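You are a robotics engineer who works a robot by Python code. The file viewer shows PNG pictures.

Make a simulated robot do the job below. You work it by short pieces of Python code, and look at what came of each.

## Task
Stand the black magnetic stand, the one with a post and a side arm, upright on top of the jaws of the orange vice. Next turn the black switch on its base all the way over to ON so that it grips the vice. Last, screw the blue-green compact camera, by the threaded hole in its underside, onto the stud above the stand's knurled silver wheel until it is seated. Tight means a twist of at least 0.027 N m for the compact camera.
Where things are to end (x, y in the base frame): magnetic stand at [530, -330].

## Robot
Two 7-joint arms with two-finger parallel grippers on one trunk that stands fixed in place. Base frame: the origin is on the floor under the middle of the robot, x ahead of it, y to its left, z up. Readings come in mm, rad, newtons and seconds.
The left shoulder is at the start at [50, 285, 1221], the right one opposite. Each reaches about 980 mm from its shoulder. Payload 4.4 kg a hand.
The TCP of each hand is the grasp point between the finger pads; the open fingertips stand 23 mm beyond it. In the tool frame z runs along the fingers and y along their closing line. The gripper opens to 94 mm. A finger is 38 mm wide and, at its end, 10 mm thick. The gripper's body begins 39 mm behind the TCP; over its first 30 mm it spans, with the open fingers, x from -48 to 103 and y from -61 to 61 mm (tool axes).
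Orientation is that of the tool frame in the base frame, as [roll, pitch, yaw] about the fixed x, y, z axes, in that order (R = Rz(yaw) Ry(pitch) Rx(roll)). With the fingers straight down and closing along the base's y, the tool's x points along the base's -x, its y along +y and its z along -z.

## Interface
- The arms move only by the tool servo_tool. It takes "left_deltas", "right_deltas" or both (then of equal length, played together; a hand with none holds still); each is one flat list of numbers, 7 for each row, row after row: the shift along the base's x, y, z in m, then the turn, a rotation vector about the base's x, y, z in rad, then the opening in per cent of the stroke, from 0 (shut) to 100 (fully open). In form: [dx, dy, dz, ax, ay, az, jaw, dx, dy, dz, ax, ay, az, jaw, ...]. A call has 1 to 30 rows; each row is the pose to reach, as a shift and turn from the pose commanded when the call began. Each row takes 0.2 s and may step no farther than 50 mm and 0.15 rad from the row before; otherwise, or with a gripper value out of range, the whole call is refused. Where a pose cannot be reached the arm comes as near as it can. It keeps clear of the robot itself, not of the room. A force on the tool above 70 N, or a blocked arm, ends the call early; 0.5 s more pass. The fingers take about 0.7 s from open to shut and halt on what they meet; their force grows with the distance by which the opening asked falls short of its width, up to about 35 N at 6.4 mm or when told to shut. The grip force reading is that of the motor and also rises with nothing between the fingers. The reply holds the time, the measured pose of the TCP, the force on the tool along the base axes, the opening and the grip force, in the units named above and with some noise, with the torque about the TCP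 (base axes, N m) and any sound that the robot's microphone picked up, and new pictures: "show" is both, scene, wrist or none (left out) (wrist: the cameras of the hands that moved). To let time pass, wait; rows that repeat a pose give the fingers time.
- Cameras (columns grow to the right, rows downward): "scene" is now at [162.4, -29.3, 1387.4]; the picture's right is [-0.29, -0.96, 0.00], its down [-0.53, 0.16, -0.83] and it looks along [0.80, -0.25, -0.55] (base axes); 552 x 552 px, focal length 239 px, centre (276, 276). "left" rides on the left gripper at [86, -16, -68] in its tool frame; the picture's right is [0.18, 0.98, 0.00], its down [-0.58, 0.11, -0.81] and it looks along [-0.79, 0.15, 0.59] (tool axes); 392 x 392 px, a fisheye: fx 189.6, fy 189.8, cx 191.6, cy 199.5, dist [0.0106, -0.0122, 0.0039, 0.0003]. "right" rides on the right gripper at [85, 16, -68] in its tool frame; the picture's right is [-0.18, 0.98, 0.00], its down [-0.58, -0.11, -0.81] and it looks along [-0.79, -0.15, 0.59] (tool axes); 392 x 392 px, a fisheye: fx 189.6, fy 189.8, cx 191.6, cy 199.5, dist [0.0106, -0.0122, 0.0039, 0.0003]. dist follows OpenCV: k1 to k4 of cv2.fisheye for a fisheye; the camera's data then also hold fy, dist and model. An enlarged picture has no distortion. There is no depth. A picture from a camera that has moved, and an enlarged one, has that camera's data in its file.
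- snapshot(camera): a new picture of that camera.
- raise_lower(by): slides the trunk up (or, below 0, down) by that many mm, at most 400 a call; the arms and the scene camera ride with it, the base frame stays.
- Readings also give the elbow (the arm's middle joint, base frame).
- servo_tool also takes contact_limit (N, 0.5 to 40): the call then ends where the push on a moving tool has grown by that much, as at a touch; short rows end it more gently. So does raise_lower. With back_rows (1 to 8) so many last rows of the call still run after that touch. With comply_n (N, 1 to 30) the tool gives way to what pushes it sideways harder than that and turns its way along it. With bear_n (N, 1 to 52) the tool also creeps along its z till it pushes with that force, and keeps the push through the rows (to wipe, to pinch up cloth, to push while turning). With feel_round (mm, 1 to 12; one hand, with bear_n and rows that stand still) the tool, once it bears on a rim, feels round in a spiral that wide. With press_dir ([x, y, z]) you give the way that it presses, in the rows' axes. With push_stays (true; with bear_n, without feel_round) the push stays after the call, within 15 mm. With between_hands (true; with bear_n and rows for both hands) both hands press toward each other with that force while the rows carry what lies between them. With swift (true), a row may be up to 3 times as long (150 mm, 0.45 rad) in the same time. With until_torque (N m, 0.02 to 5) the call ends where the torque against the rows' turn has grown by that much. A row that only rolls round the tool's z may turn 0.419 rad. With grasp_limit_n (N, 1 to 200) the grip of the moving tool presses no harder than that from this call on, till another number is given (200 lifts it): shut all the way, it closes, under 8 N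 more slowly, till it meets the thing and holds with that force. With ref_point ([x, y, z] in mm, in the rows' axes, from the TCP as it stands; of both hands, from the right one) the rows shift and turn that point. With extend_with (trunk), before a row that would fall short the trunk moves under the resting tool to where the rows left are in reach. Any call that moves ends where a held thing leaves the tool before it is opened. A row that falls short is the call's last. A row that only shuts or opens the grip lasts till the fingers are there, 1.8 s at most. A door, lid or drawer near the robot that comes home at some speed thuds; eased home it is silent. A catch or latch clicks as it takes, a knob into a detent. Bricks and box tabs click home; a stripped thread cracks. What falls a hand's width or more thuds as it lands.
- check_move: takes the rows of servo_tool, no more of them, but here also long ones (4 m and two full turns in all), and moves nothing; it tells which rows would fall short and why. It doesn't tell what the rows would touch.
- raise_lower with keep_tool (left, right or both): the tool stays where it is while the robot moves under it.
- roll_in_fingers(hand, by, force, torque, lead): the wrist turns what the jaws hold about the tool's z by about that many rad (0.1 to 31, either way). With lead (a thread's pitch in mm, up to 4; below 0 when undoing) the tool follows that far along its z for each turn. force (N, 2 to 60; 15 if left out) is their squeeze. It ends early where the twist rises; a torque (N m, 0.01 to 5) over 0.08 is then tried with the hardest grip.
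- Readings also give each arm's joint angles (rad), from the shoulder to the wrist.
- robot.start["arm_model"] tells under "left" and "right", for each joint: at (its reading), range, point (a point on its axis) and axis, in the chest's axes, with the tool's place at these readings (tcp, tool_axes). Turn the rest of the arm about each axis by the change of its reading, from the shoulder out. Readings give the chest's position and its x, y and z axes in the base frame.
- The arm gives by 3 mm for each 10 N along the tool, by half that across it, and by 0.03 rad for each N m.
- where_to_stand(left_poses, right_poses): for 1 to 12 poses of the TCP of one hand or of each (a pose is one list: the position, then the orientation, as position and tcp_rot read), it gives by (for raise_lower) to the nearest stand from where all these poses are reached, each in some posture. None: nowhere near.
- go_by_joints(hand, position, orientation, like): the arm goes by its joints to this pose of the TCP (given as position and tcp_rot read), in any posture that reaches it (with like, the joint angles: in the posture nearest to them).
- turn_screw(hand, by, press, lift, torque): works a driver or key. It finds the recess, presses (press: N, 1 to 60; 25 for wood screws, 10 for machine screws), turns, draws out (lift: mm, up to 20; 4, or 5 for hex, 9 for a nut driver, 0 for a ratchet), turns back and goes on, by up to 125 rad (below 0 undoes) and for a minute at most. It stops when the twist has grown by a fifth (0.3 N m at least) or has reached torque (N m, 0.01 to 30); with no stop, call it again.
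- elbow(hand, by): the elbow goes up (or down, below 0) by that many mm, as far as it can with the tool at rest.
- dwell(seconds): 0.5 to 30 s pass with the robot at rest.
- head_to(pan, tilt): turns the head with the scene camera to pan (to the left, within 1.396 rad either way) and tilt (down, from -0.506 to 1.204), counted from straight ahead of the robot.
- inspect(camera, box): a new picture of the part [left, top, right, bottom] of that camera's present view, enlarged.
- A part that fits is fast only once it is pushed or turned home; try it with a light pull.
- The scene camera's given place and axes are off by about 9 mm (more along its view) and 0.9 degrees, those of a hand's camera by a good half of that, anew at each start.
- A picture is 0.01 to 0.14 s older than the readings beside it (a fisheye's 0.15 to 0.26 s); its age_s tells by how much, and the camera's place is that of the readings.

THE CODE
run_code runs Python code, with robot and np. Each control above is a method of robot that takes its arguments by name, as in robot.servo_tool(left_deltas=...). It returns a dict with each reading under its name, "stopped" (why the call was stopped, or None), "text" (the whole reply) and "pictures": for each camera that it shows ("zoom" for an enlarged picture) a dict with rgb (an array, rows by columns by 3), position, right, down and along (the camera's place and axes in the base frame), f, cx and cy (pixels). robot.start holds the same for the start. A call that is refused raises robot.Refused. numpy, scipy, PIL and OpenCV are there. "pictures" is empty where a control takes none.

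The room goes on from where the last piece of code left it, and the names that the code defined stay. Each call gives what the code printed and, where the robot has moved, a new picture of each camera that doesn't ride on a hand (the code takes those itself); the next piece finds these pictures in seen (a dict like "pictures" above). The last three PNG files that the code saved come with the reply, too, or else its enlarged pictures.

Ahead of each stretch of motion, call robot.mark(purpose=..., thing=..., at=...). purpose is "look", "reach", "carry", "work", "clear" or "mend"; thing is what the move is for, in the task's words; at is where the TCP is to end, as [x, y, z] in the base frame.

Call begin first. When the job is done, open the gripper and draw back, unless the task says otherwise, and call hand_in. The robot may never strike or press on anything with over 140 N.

Request:
begin()

```text
The code runs in /workdir/runs/start0.
time: 0.0
left_position: [507.1, -65.9, 1262.0]
left_tcp_rot: [-3.141, -0.001, 3.141]
left_ft_force: [0.8, 0.7, 0.3]
left_wrist_torque: [0.03, 0.02, -0.02]
left_grip_width: 94.1
left_grip_force: 0.1
left_joint angles: [1.73, 0.106, -1.258, 1.562, -1.407, 1.897, -1.634]
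left_elbow: [461.4, 309.3, 1292.9]
right_position: [421.5, -496.0, 1291.5]
right_tcp_rot: [3.14, 0.0, 3.141]
right_ft_force: [0.4, -0.6, 0.0]
right_wrist_torque: [-0.05, -0.02, -0.02]
right_grip_width: 94.5
right_grip_force: 0.0
right_joint angles: [0.002, 1.955, 0.349, 1.967, -1.077, 1.721, -2.637]
right_elbow: [69.1, -670.7, 1383.7]
trunk travel left (down, up): [-300.0, 263.0]
chest position: [1.0, -0.9, 1220.7]
chest axes: [[1.0, 0.0, 0.0], [0.0, 1.0, 0.0], [0.0, 0.0, 1.0]]
head pan, tilt: [-0.298, 0.586]
at 0 s; pictures: scene
```

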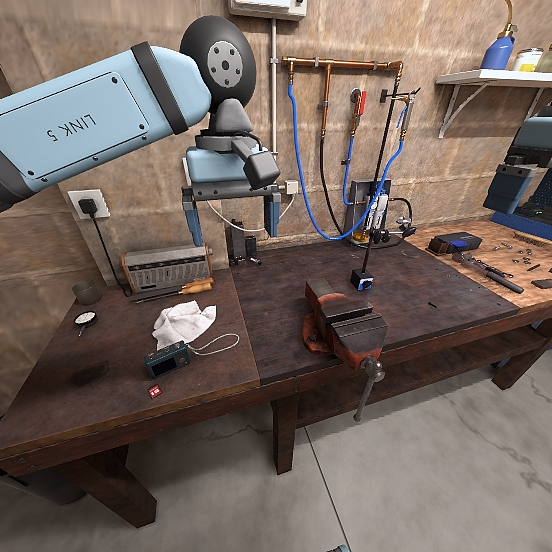

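```python
import numpy as np, cv2
from PIL import Image
print(robot.start.keys())
print(robot.start['arm_model'])
for k,v in robot.start['pictures'].items():
    print(k,{a:b for a,b in v.items() if a!='rgb'})
def save(p,name):
    Image.fromarray(p['rgb']).save(name)
z1=robot.inspect(camera='scene',box=[290,220,440,370]); 
print(z1['text'])
save(z1['pictures']['zoom'],'a.png')
z2=robot.inspect(camera='scene',box=[300,70,460,310]); save(z2['pictures']['zoom'],'b.png')
z3=robot.inspect(camera='scene',box=[130,300,250,420]); save(z3['pictures']['zoom'],'c.png')
print({a:b for a,b in z3['pictures']['zoom'].items() if a!='rgb'}, z3['pictures']['zoom']['rgb'].shape)
```

```text
dict_keys(['stopped', 'text', 'time', 'left_position', 'left_tcp_rot', 'left_ft_force', 'left_wrist_torque', 'left_grip_width', 'left_grip_force', 'left_joint angles', 'left_elbow', 'right_position', 'right_tcp_rot', 'right_ft_force', 'right_wrist_torque', 'right_grip_width', 'right_grip_force', 'right_joint angles', 'right_elbow', 'trunk travel left (down, up)', 'chest position', 'chest axes', 'head pan, tilt', 'pictures', 'arm_model'])
{'left': {'at': [1.72945, 0.10629, -1.25856, 1.56259, -1.40743, 1.89752, -1.63398], 'range': [[-1.15192, 2.96706], [-0.40143, 2.56563], [-2.56563, 2.56563], [0.03491, 2.51327], [-2.86234, 2.86234], [-2.00713, 2.00713], [-3.00197, 3.00197]], 'point': [[50.0, 209.4, 0.0], [50.0, 285.0, 0.0], [173.7, 298.4, 19.8], [463.4, 310.7, 72.4], [490.6, 191.9, 116.5], [506.7, -65.2, 203.7], [506.7, -65.2, 148.7]], 'axis': [[0.0, -1.0, 0.0], [-0.158, 0.0, 0.9874], [-0.9819, -0.1061, -0.1571], [0.1826, -0.3055, -0.9345], [-0.0592, 0.9454, -0.3206], [0.998, 0.0627, 0.0004], [-0.0004, -0.0004, 1.0]], 'slides': [False, False, False, False, False, False, False], 'tcp': [506.8, -65.1, 41.7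], 'tool_axes': [[-1.0, 0.0004, -0.0004], [0.0004, 1.0, 0.0004], [0.0004, 0.0004, -1.0]]}, 'right': {'at': [0.00122, 1.95459, 0.34941, 1.96734, -1.07739, 1.72055, -2.63807], 'range': [[-1.15192, 2.96706], [-0.40143, 2.56563], [-2.56563, 2.56563], [0.03491, 2.51327], [-2.86234, 2.86234], [-2.00713, 2.00713], [-3.00197, 3.00197]], 'point': [[50.0, -209.4, 0.0], [50.0, -285.0, 0.0], [49.9, -401.8, 47.2], [68.6, -671.9, 163.6], [186.8, -627.0, 192.1], [422.4, -497.5, 232.7], [422.5, -497.5, 177.7]], 'axis': [[0.0, -1.0, 0.0], [-1.0, 0.0, -0.0011], [-0.0004, -0.9273, 0.3744], [-0.3434, 0.3518, 0.8708], [0.8665, 0.4763, 0.1493], [-0.4817, 0.8763, -0.0001], [0.0001, -0.0001, -1.0]], 'slides': [False, False, False, False, False, False, False], 'tcp': [422.5, -497.5, 70.7], 'tool_axes': [[-1.0, 0.001, -0.0001], [0.001, 1.0, -0.0001], [0.0001, -0.0001, -1.0]]}}
scene {'position': array([ 162.4,  -29.3, 1387.4]), 'right': array([-0.2945, -0.9557,  0.    ]), 'down': array([-0.5295,  0.1632, -0.8325]), 'along': array([ 0.7956, -0.2451, -0.5541]), 'f': 238.7, 'cx': 276.0, 'cy': 276.0, 'age_s': 0.023}
right {'position': array([ 337.2, -482.3, 1359.7]), 'right': array([ 0.186 ,  0.9825, -0.0017]), 'down': array([ 0.5822, -0.1088,  0.8058]), 'along': array([ 0.7915, -0.1508, -0.5923]), 'f': 189.6, 'cx': 191.6, 'cy': 199.5, 'fy': 189.8, 'dist': array([ 0.0106, -0.0122,  0.0039,  0.0003]), 'model': 'fisheye', 'age_s': 0.188}
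left {'position': array([ 422.1,  -81.5, 1331. ]), 'right': array([-1.846e-01,  9.828e-01,  6.000e-04]), 'down': array([0.5809, 0.1087, 0.8067]), 'along': array([ 0.7927,  0.1493, -0.591 ]), 'f': 189.6, 'cx': 191.6, 'cy': 199.5, 'fy': 189.8, 'dist': array([ 0.0106, -0.0122,  0.0039,  0.0003]), 'model': 'fisheye', 'age_s': 0.176}
3.68 times; it has an f, cx and cy of its own
{'position': array([ 162.4,  -29.3, 1387.4]), 'right': array([-0.2945, -0.9557,  0.    ]), 'down': array([-0.5295,  0.1632, -0.8325]), 'along': array([ 0.7956, -0.2451, -0.5541]), 'f': 1098.1, 'cx': 671.6, 'cy': -110.4, 'age_s': 0.023} (552, 552, 3)
at 0 s; pictures: a.png, b.png, c.png
```

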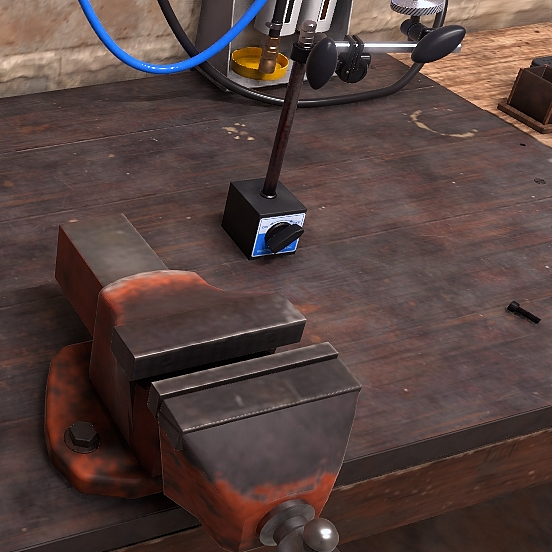

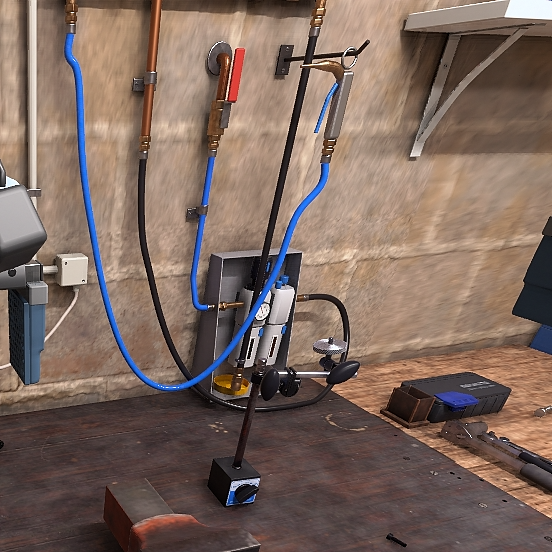

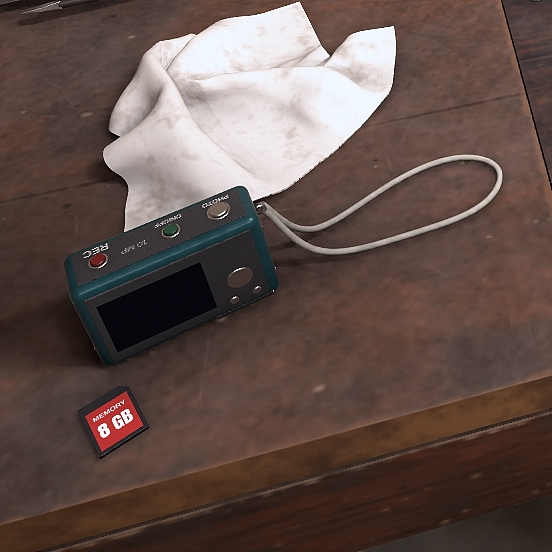

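```python
z1=robot.inspect(camera='scene',box=[345,205,425,300]); save(z1['pictures']['zoom'],'a.png')
S0=robot.start['pictures']['scene']
L0=robot.snapshot(camera='left')['pictures']['left']; R0=robot.snapshot(camera='right')['pictures']['right']
def up(p,name,s=2.5):
    im=cv2.resize(p['rgb'],None,fx=s,fy=s,interpolation=cv2.INTER_CUBIC); Image.fromarray(im).save(name)
up(L0,'b.png');up(R0,'c.png')
```

```text
at 0 s; pictures: a.png, b.png, c.png
```

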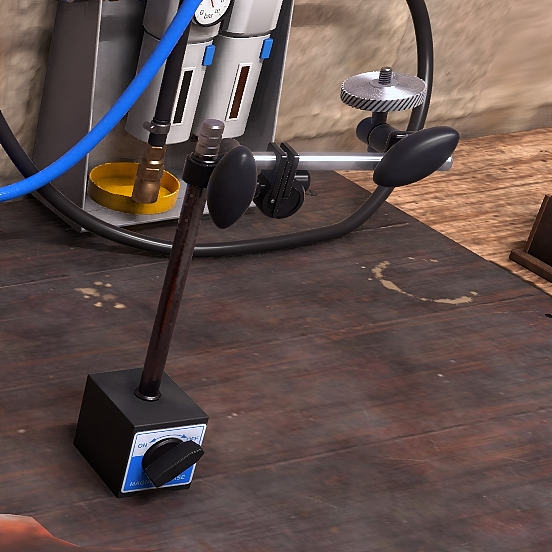

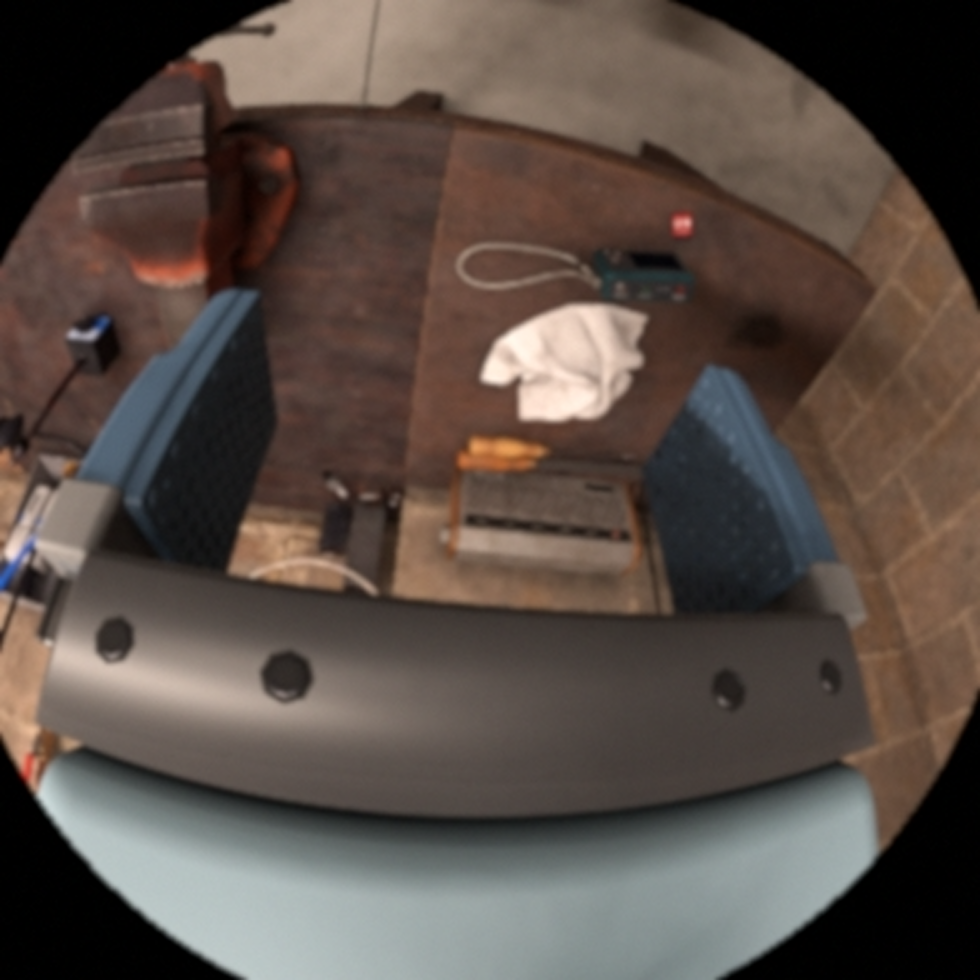

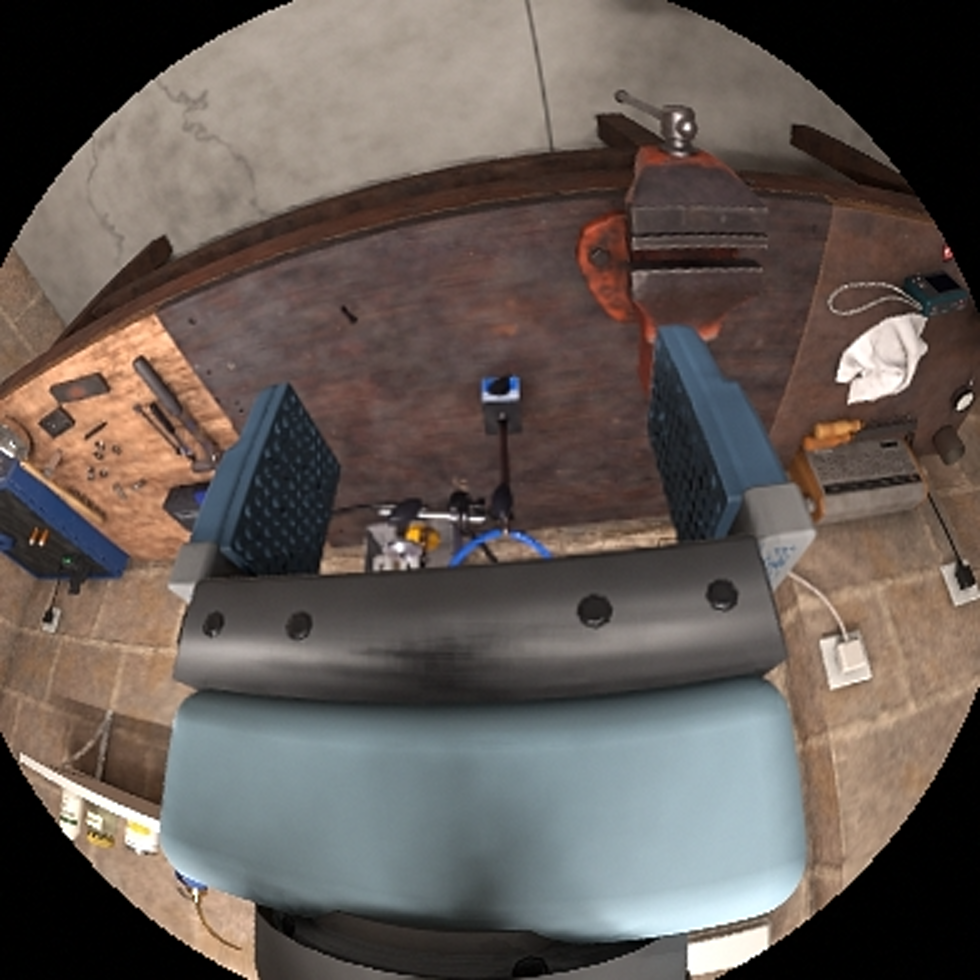

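```python
def meta(p): return {a:b for a,b in p.items() if a!='rgb'}
def zoom(cam,box,name=None):
    p=robot.inspect(camera=cam,box=box)['pictures']['zoom']
    if name: save(p,name)
    return p
ZR_st=zoom('right',[140,135,240,235],'a.png'); print(meta(ZR_st),ZR_st['rgb'].shape)
ZR_vi=zoom('right',[220,40,320,140],'b.png'); print(meta(ZR_vi))
ZL_vi=zoom('left',[15,15,125,125],'c.png'); print(meta(ZL_vi))
```

```text
{'position': array([ 337.2, -482.3, 1359.7]), 'right': array([ 0.186 ,  0.9825, -0.0017]), 'down': array([ 0.5822, -0.1088,  0.8058]), 'along': array([ 0.7915, -0.1508, -0.5923]), 'f': 698.0, 'cx': 202.4, 'cy': 254.7, 'age_s': 0.188} (392, 392, 3)
{'position': array([ 337.2, -482.3, 1359.7]), 'right': array([ 0.186 ,  0.9825, -0.0017]), 'down': array([ 0.5822, -0.1088,  0.8058]), 'along': array([ 0.7915, -0.1508, -0.5923]), 'f': 350.5, 'cx': -35.5, 'cy': 506.2, 'age_s': 0.188}
{'position': array([ 422.1,  -81.5, 1331. ]), 'right': array([-1.846e-01,  9.828e-01,  6.000e-04]), 'down': array([0.5809, 0.1087, 0.8067]), 'along': array([ 0.7927,  0.1493, -0.591 ]), 'f': 223.0, 'cx': 478.0, 'cy': 478.0, 'age_s': 0.176}
at 0 s; pictures: a.png, b.png, c.png
```

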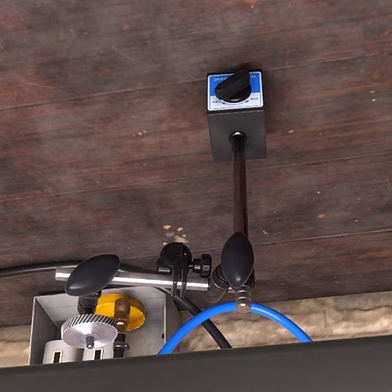

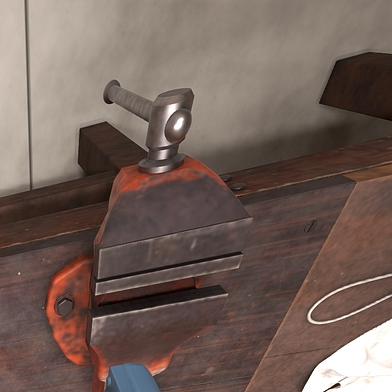

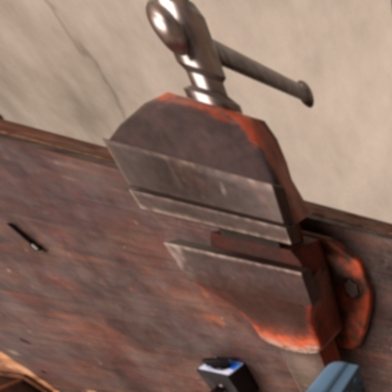

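```python
from scipy.spatial.transform import Rotation as Rot
def ray(p,u,v):
    x=(u-p['cx'])/p['f']; y=(v-p['cy'])/p.get('fy',p['f'])
    if p.get('model')=='fisheye':
        td=np.hypot(x,y); k=p['dist']; th=td
        for _ in range(20):
            th=td/(1+k[0]*th**2+k[1]*th**4+k[2]*th**6+k[3]*th**8)
        d=np.array([x/td*np.sin(th),y/td*np.sin(th),np.cos(th)])
    else: d=np.array([x,y,1.])
    w=d[0]*np.array(p['right'])+d[1]*np.array(p['down'])+d[2]*np.array(p['along'])
    return np.array(p['position'],float),w/np.linalg.norm(w)
def proj(p,P):
    d=np.array(P,float)-p['position']; c=np.array([d@p['right'],d@p['down'],d@p['along']])
    if p.get('model')=='fisheye':
        r=np.hypot(c[0],c[1]); th=np.arctan2(r,c[2]); k=p['dist']
        td=th*(1+k[0]*th**2+k[1]*th**4+k[2]*th**6+k[3]*th**8)
        return np.array([p['cx']+p['f']*td*c[0]/r,p['cy']+p['fy']*td*c[1]/r])
    return np.array([p['cx']+p['f']*c[0]/c[2],p['cy']+p['f']*c[1]/c[2]])
def tri(*obs):
    A=np.zeros((3,3));b=np.zeros(3);rs=[]
    for p,u,v in obs:
        o,d=ray(p,u,v); M=np.eye(3)-np.outer(d,d); A+=M;b+=M@o; rs.append((o,d))
    X=np.linalg.solve(A,b)
    return X.round(1),[round(float(np.linalg.norm(np.cross(X-o,d))),1) for o,d in rs]
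def onz(p,u,v,z):
    o,d=ray(p,u,v); return (o+d*(z-o[2])/d[2]).round(1)
def show(p,name,s=2,grid=True,marks=(),crop=None):
    rgb=p['rgb']; x0=y0=0
    if crop: x0,y0,x1,y1=crop; rgb=rgb[y0:y1,x0:x1]
    im=cv2.resize(np.ascontiguousarray(rgb),None,fx=s,fy=s,interpolation=cv2.INTER_CUBIC)
    T=lambda u,v:(int(round((u-x0+.5)*s-.5)),int(round((v-y0+.5)*s-.5)))
    if grid:
        st=50 if s<4 else 20
        for u in range(0,p['rgb'].shape[1],st):
            a=T(u,0)[0]
            if 0<=a<im.shape[1]:
                cv2.line(im,(a,0),(a,8),(0,255,0),1); cv2.putText(im,str(u),(a+2,20),0,.4,(0,255,0),1)
        for v in range(0,p['rgb'].shape[0],st):
            a=T(0,v)[1]
            if 0<=a<im.shape[0]:
                cv2.line(im,(0,a),(8,a),(0,255,0),1); cv2.putText(im,str(v),(10,a+4),0,.4,(0,255,0),1)
    for P in marks:
        q=proj(p,P) if len(P)==3 else P
        cv2.drawMarker(im,T(*q),(0,255,0),cv2.MARKER_CROSS,8,1)
    Image.fromarray(im).save(name)
ZS_vi=zoom('scene',[305,275,397,367]); show(ZS_vi,'a.png',2)
ZR_vi=zoom('right',[245,65,315,135]); show(ZR_vi,'b.png',2.5)
ZL_vi=zoom('left',[20,30,100,110]); show(ZL_vi,'c.png',2.5)
```

```text
at 0 s; pictures: a.png, b.png, c.png
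```

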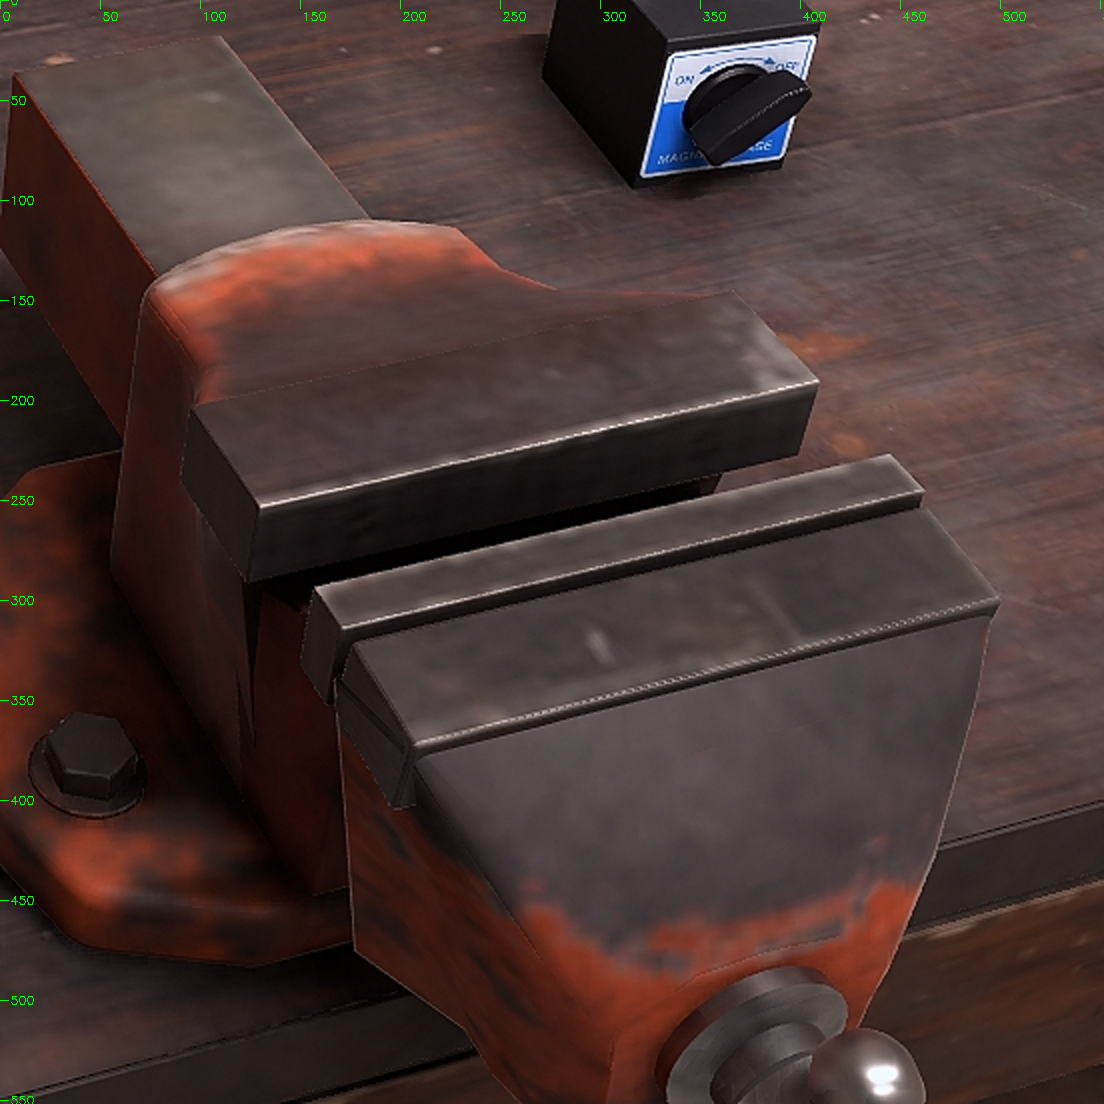

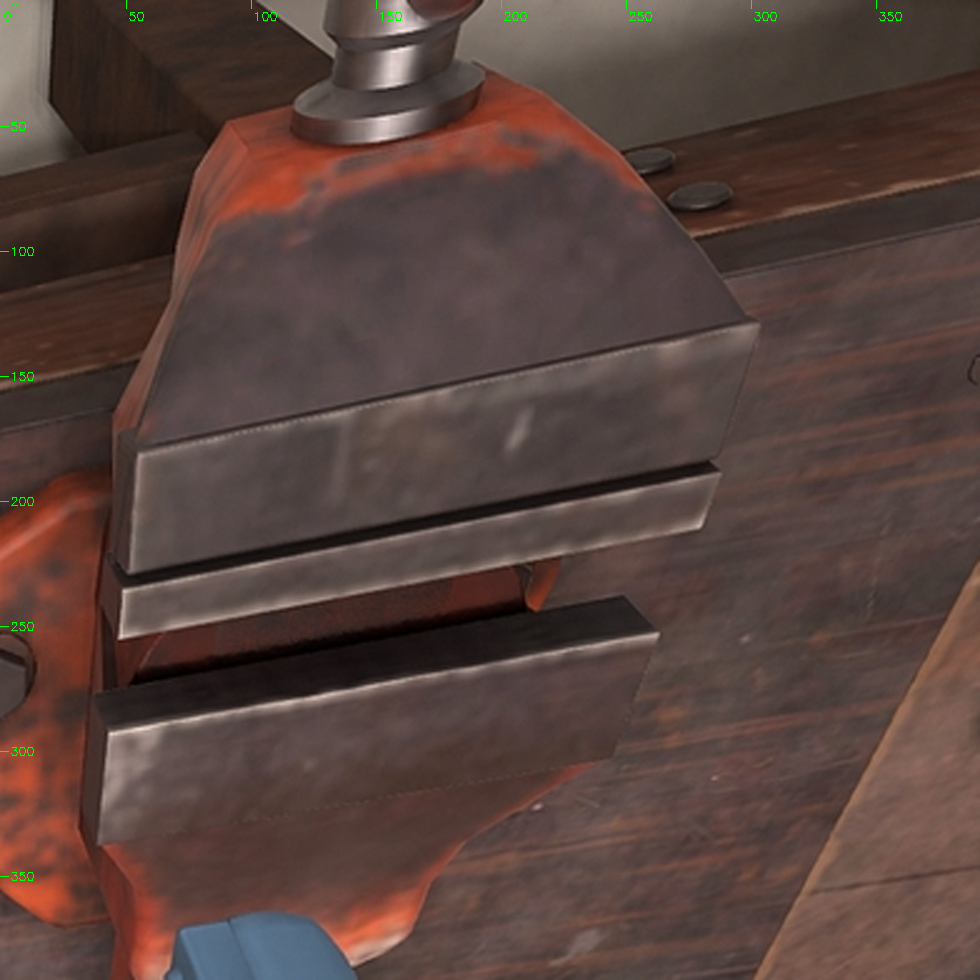

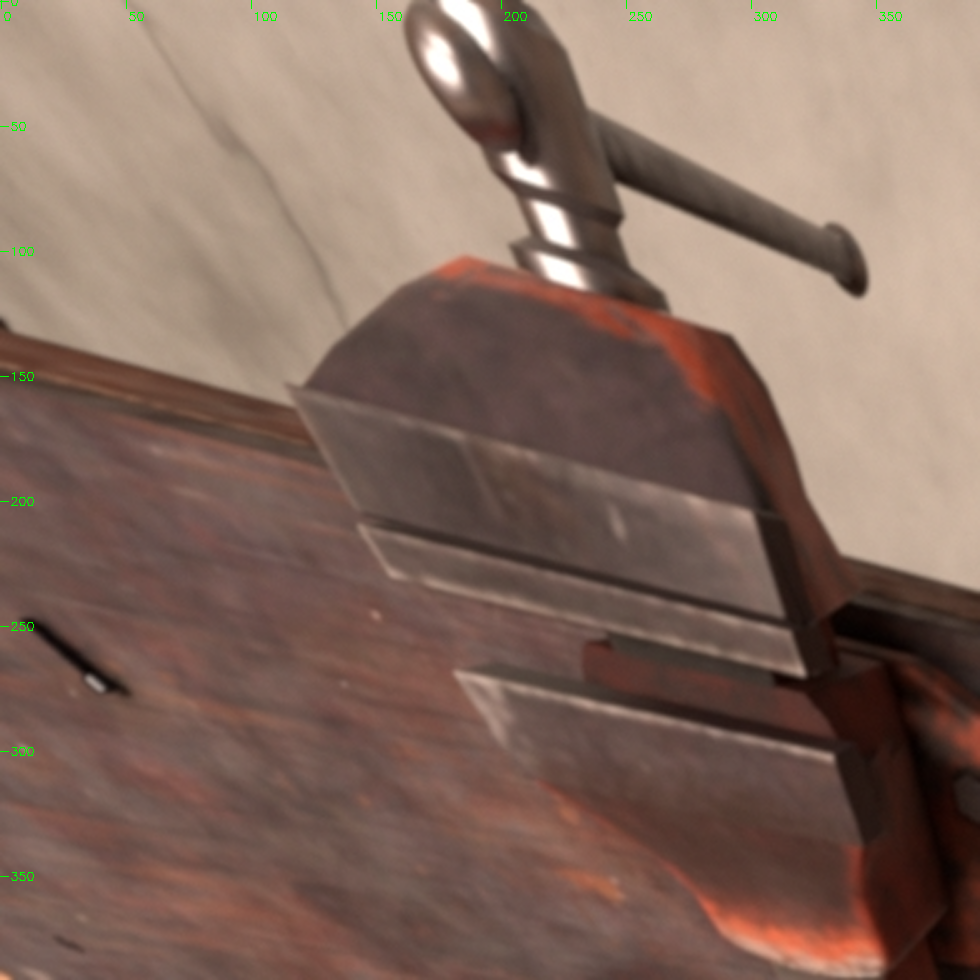

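```python
def D(p,x,y,s): return (p,(x+.5)/s-.5,(y+.5)/s-.5)
pts={'rearjaw FL':((260,506),(659,634),(836,757)),'rearjaw FR':((818,381),(108,732),(455,672)),'rearjaw RL':((193,405),(613,757),(863,845)),
'plate RL':((316,588),(703,527),(806,676)),'plate RR':((889,455),(119,639),(390,575)),'plate FL':((341,629),(720,472),(792,630)),'plate FR':((924,492),(123,588),(358,524)),
'body FL':((414,749),(758,323),(755,511)),'body FR':((998,599),(137,452),(287,384))}
VO={}
for k,(a,b,c) in pts.items():
    VO[k]=[D(ZS_vi,*a,2),D(ZR_vi,*b,2.5),D(ZL_vi,*c,2.5)]
    print(k,tri(*VO[k]),tri(VO[k][1],VO[k][2]),tri(VO[k][0],VO[k][1]))
ZS_base=zoom('scene',[335,250,390,305]); show(ZS_base,'a.png',2)
ZS_top=zoom('scene',[360,205,420,265]); show(ZS_top,'b.png',2)
ZR_st=zoom('right',[148,142,228,222]); show(ZR_st,'c.png',3)
```

```text
rearjaw FL (array([ 525.9, -264.8,  996.6]), [2.9, 4.8, 2.0]) (array([ 526.6, -264.3,  998.5]), [3.3, 3.3]) (array([ 527.4, -265. ,  996.2]), [3.8, 3.8])
rearjaw FR (array([ 523.7, -390.4,  999.9]), [3.8, 4.6, 1.0]) (array([ 524.5, -389.6, 1002.8]), [2.5, 2.5]) (array([ 524.9, -390.4,  998.8]), [4.2, 4.2])
rearjaw RL (array([ 555.1, -265. ,  997.7]), [2.5, 4.0, 1.6]) (array([ 555.6, -264.7,  999.6]), [2.7, 2.7]) (array([ 556.5, -265. ,  997.3]), [3.2, 3.2])
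plate RL (array([ 502.7, -264.8,  997.3]), [3.4, 5.4, 2.2]) (array([ 503.4, -264.5, 1000. ]), [3.6, 3.6]) (array([ 504.5, -264.7,  996.3]), [4.3, 4.3])
plate RR (array([ 500.9, -390.2, 1000.3]), [4.4, 5.7, 1.7]) (array([ 501.8, -389.4, 1003.8]), [3.3, 3.3]) (array([ 502.7, -390.2,  998.6]), [4.9, 4.9])
plate FL (array([ 491.9, -264.8,  996.4]), [2.9, 5.8, 3.0]) (array([ 492.5, -264.7,  999. ]), [4.3, 4.3]) (array([ 494.5, -264.8,  995. ]), [4.2, 4.2])
plate FR (array([ 490.2, -390.3,  999.7]), [4.3, 5.7, 1.7]) (array([ 491.2, -389.4, 1003.2]), [3.4, 3.4]) (array([ 491.9, -390.4,  998.1]), [4.9, 4.9])
body FL (array([ 466. , -266. ,  991.9]), [3.5, 6.5, 3.3]) (array([ 466.9, -265.9,  995. ]), [4.7, 4.7]) (array([ 468.8, -265.9,  990. ]), [4.8, 4.8])
body FR (array([ 464.8, -388.8,  995. ]), [4.1, 6.3, 2.4]) (array([ 465.9, -388. ,  998.4]), [4.1, 4.1]) (array([ 467. , -389.1,  993.1]), [5.0, 5.0])
at 0 s; pictures: a.png, b.png, c.png
```

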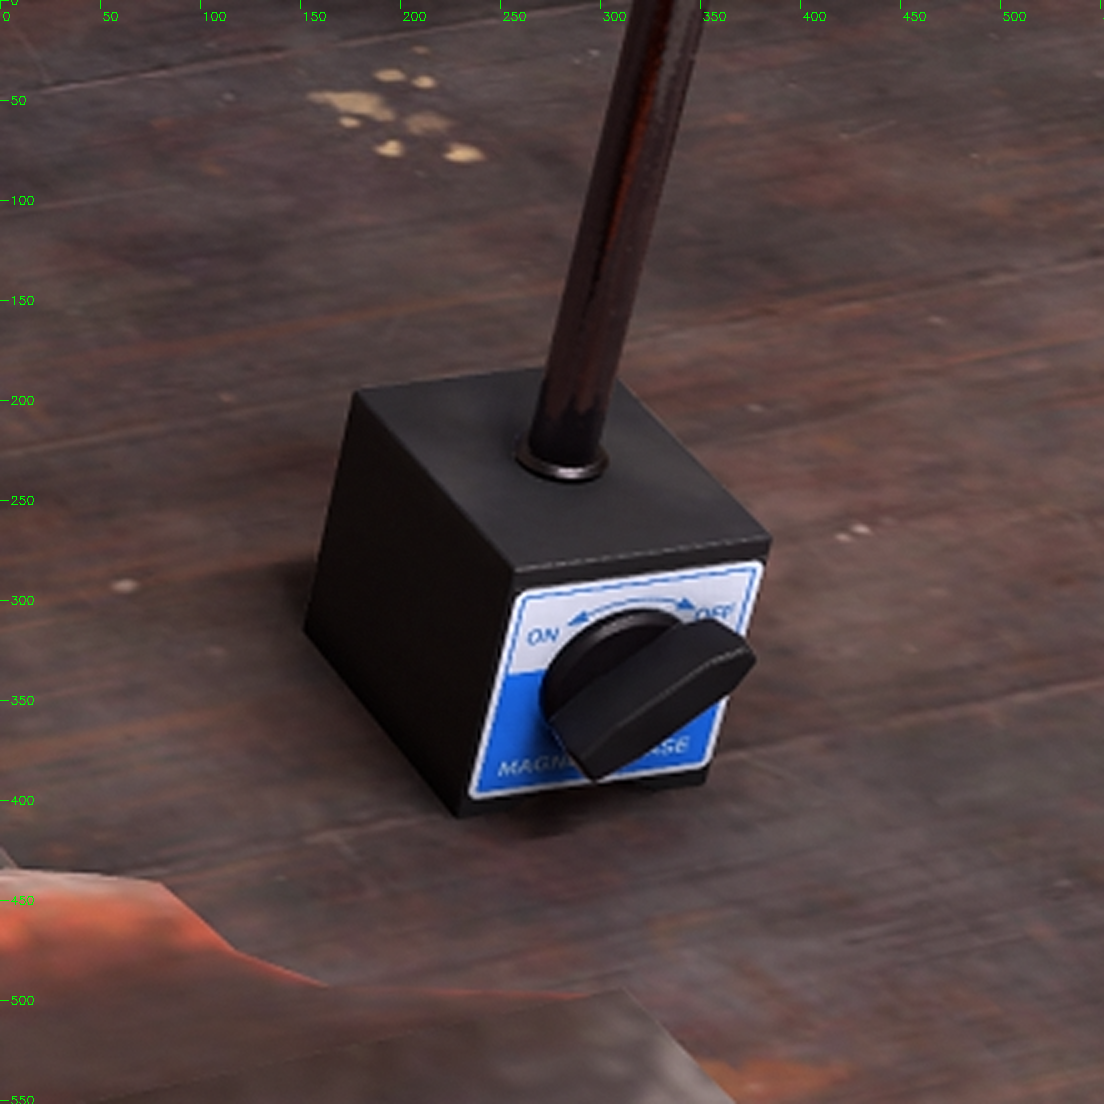

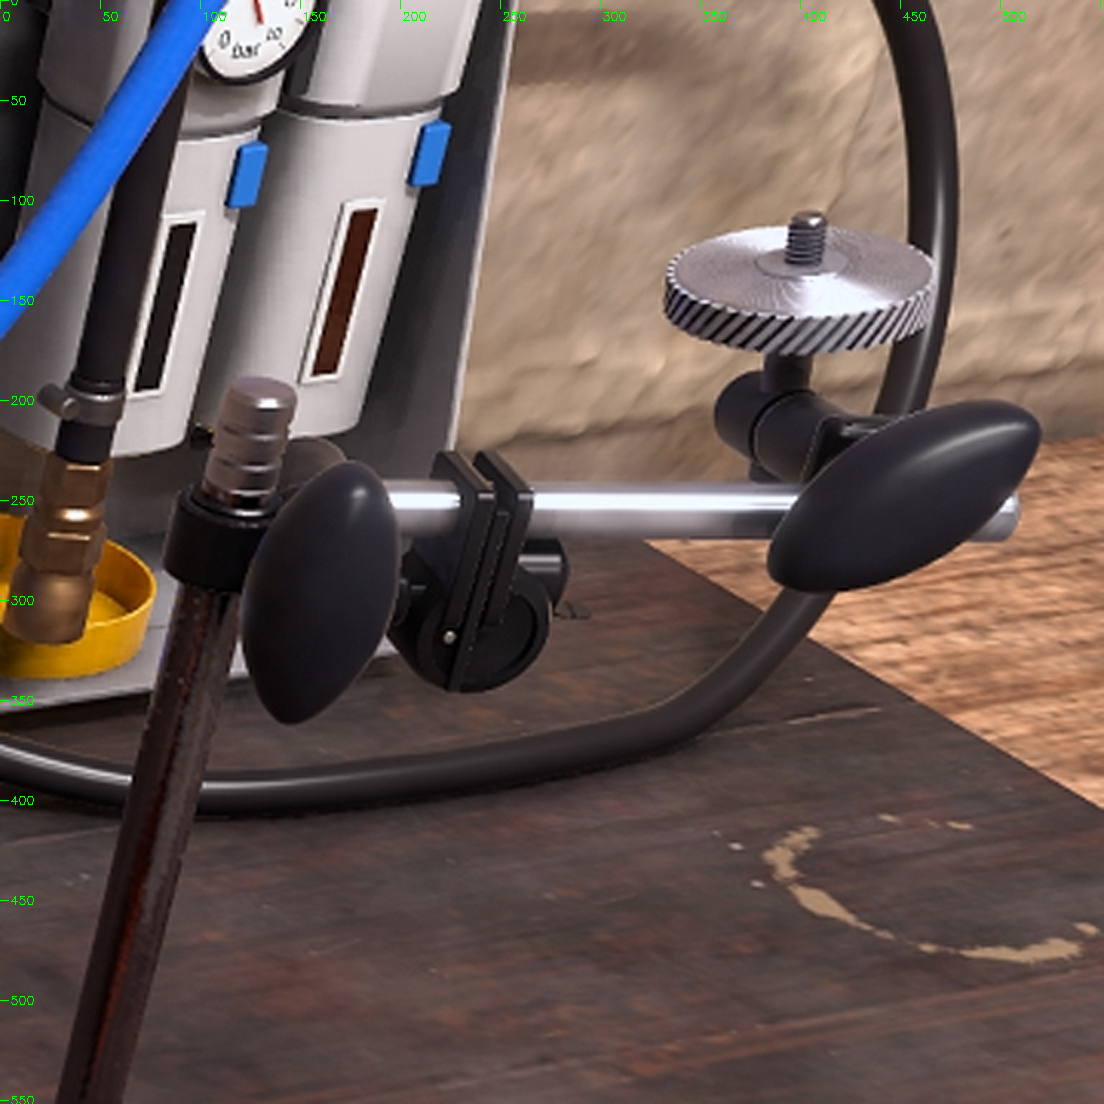

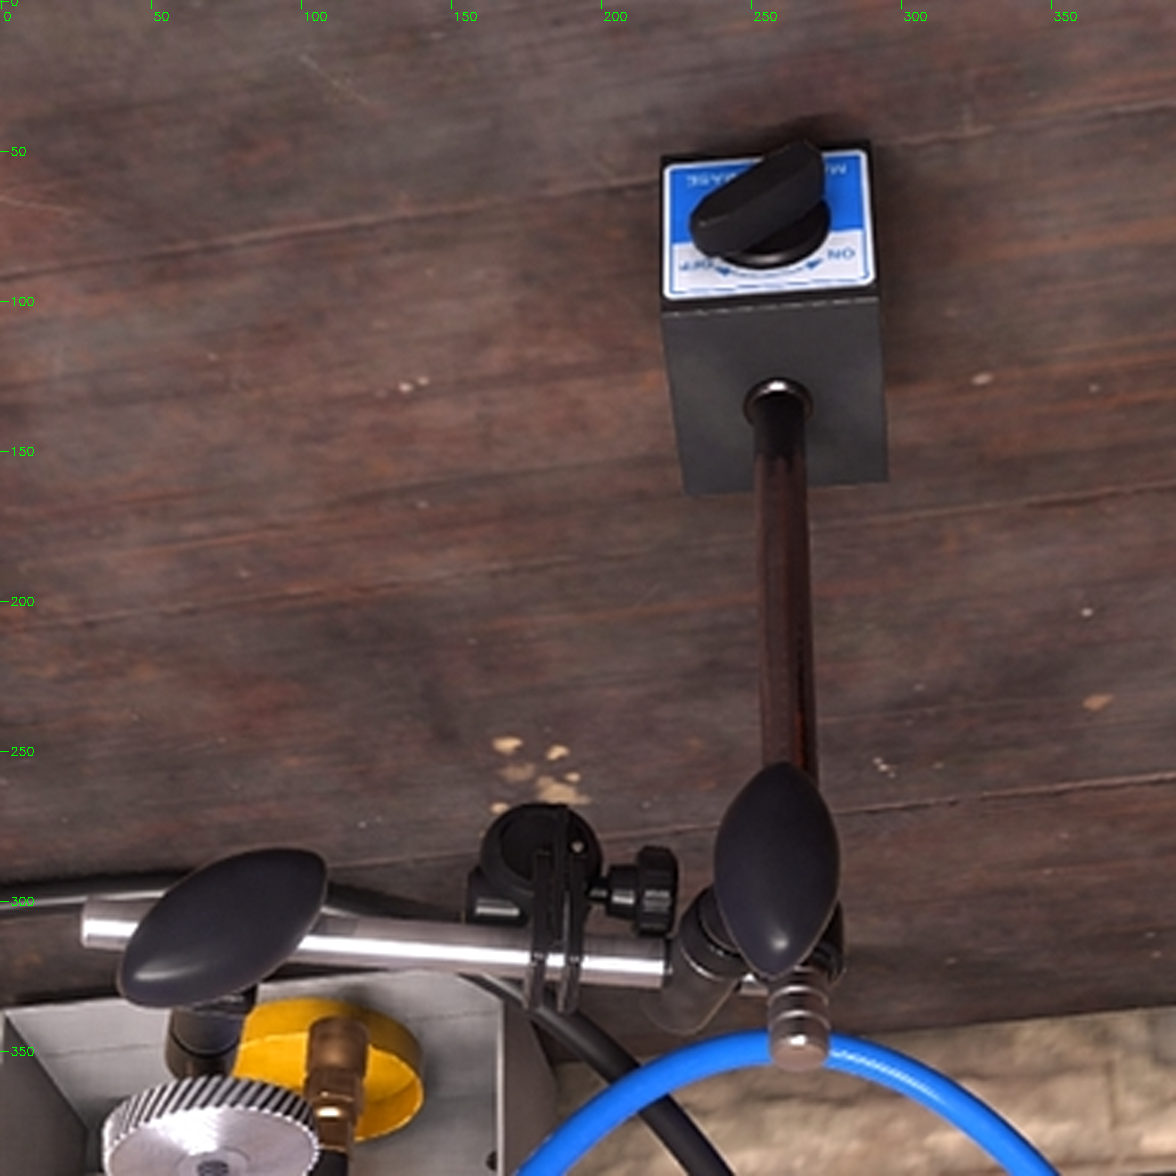

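```python
sp={'top FL':((513,570),(878,297)),'top FR':((771,538),(663,314)),'top RL':((355,391),(888,481)),'bot FL':((457,817),(870,141)),'bot FR':((705,783),(661,157)),
'post foot':((563,452),(778,404)),'label TL':((517,590),(874,284)),'label TR':((764,561),(665,299)),'label BL':((470,799),(866,151)),
'stain1':((125,586),(981,379)),'stain2':((861,529),(405,386)),'stain3':((463,153),(507,744))}
SO={}
for k,(a,b) in sp.items():
    SO[k]=[D(ZS_base,*a,2),D(ZR_st,*b,3)]; print(k,tri(*SO[k]))
sp={'post top':((262,391),(799,1047)),'stud foot':((803,260),(213,1167)),'arm end':((1012,516),(84,923)),'dot':((450,637),(577,846))}
for k,(a,b) in sp.items():
    SO[k]=[D(ZS_top,*a,2),D(ZR_st,*b,3)]; print(k,tri(*SO[k]))
ZS_cam=zoom('scene',[138,330,198,390]); show(ZS_cam,'a.png',2)
ZL_cam=zoom('left',[225,75,290,140]); show(ZL_cam,'b.png',2.5)
ZR_cam=zoom('right',[345,92,392,139]); show(ZR_cam,'c.png',2.5)
```

```text
top FL (array([ 726.2, -506.2,  927.2]), [1.6, 1.6])
top FR (array([ 719.4, -551.8,  929.7]), [2.2, 2.2])
top RL (array([ 781.5, -510.1,  928.8]), [0.9, 0.9])
bot FL (array([ 725.7, -505.6,  875.5]), [2.3, 2.3])
bot FR (array([ 720.3, -552.4,  876.7]), [2.5, 2.5])
post foot (array([ 749.7, -531.1,  931.6]), [1.2, 1.2])
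label TL (array([ 725.1, -506.8,  923.9]), [1.8, 1.8])
label TR (array([ 719.2, -551.3,  925.3]), [2.3, 2.3])
label BL (array([ 724.7, -506.6,  880. ]), [2.3, 2.3])
stain1 (array([ 806.2, -486.9,  874.5]), [0.8, 0.8])
stain2 (array([ 775.8, -626. ,  880.4]), [1.6, 1.6])
stain3 (array([ 918.2, -632.5,  882.8]), [0.8, 0.8])
post top (array([ 747.4, -531.1, 1102.5]), [1.1, 1.1])
stud foot (array([ 752.3, -643.2, 1112.4]), [0.5, 0.5])
arm end (array([ 706.7, -656.3, 1083.5]), [1.7, 1.7])
dot (array([ 734. , -570.8, 1059.3]), [0.6, 0.6])
at 0 s; pictures: a.png, b.png, c.png
```

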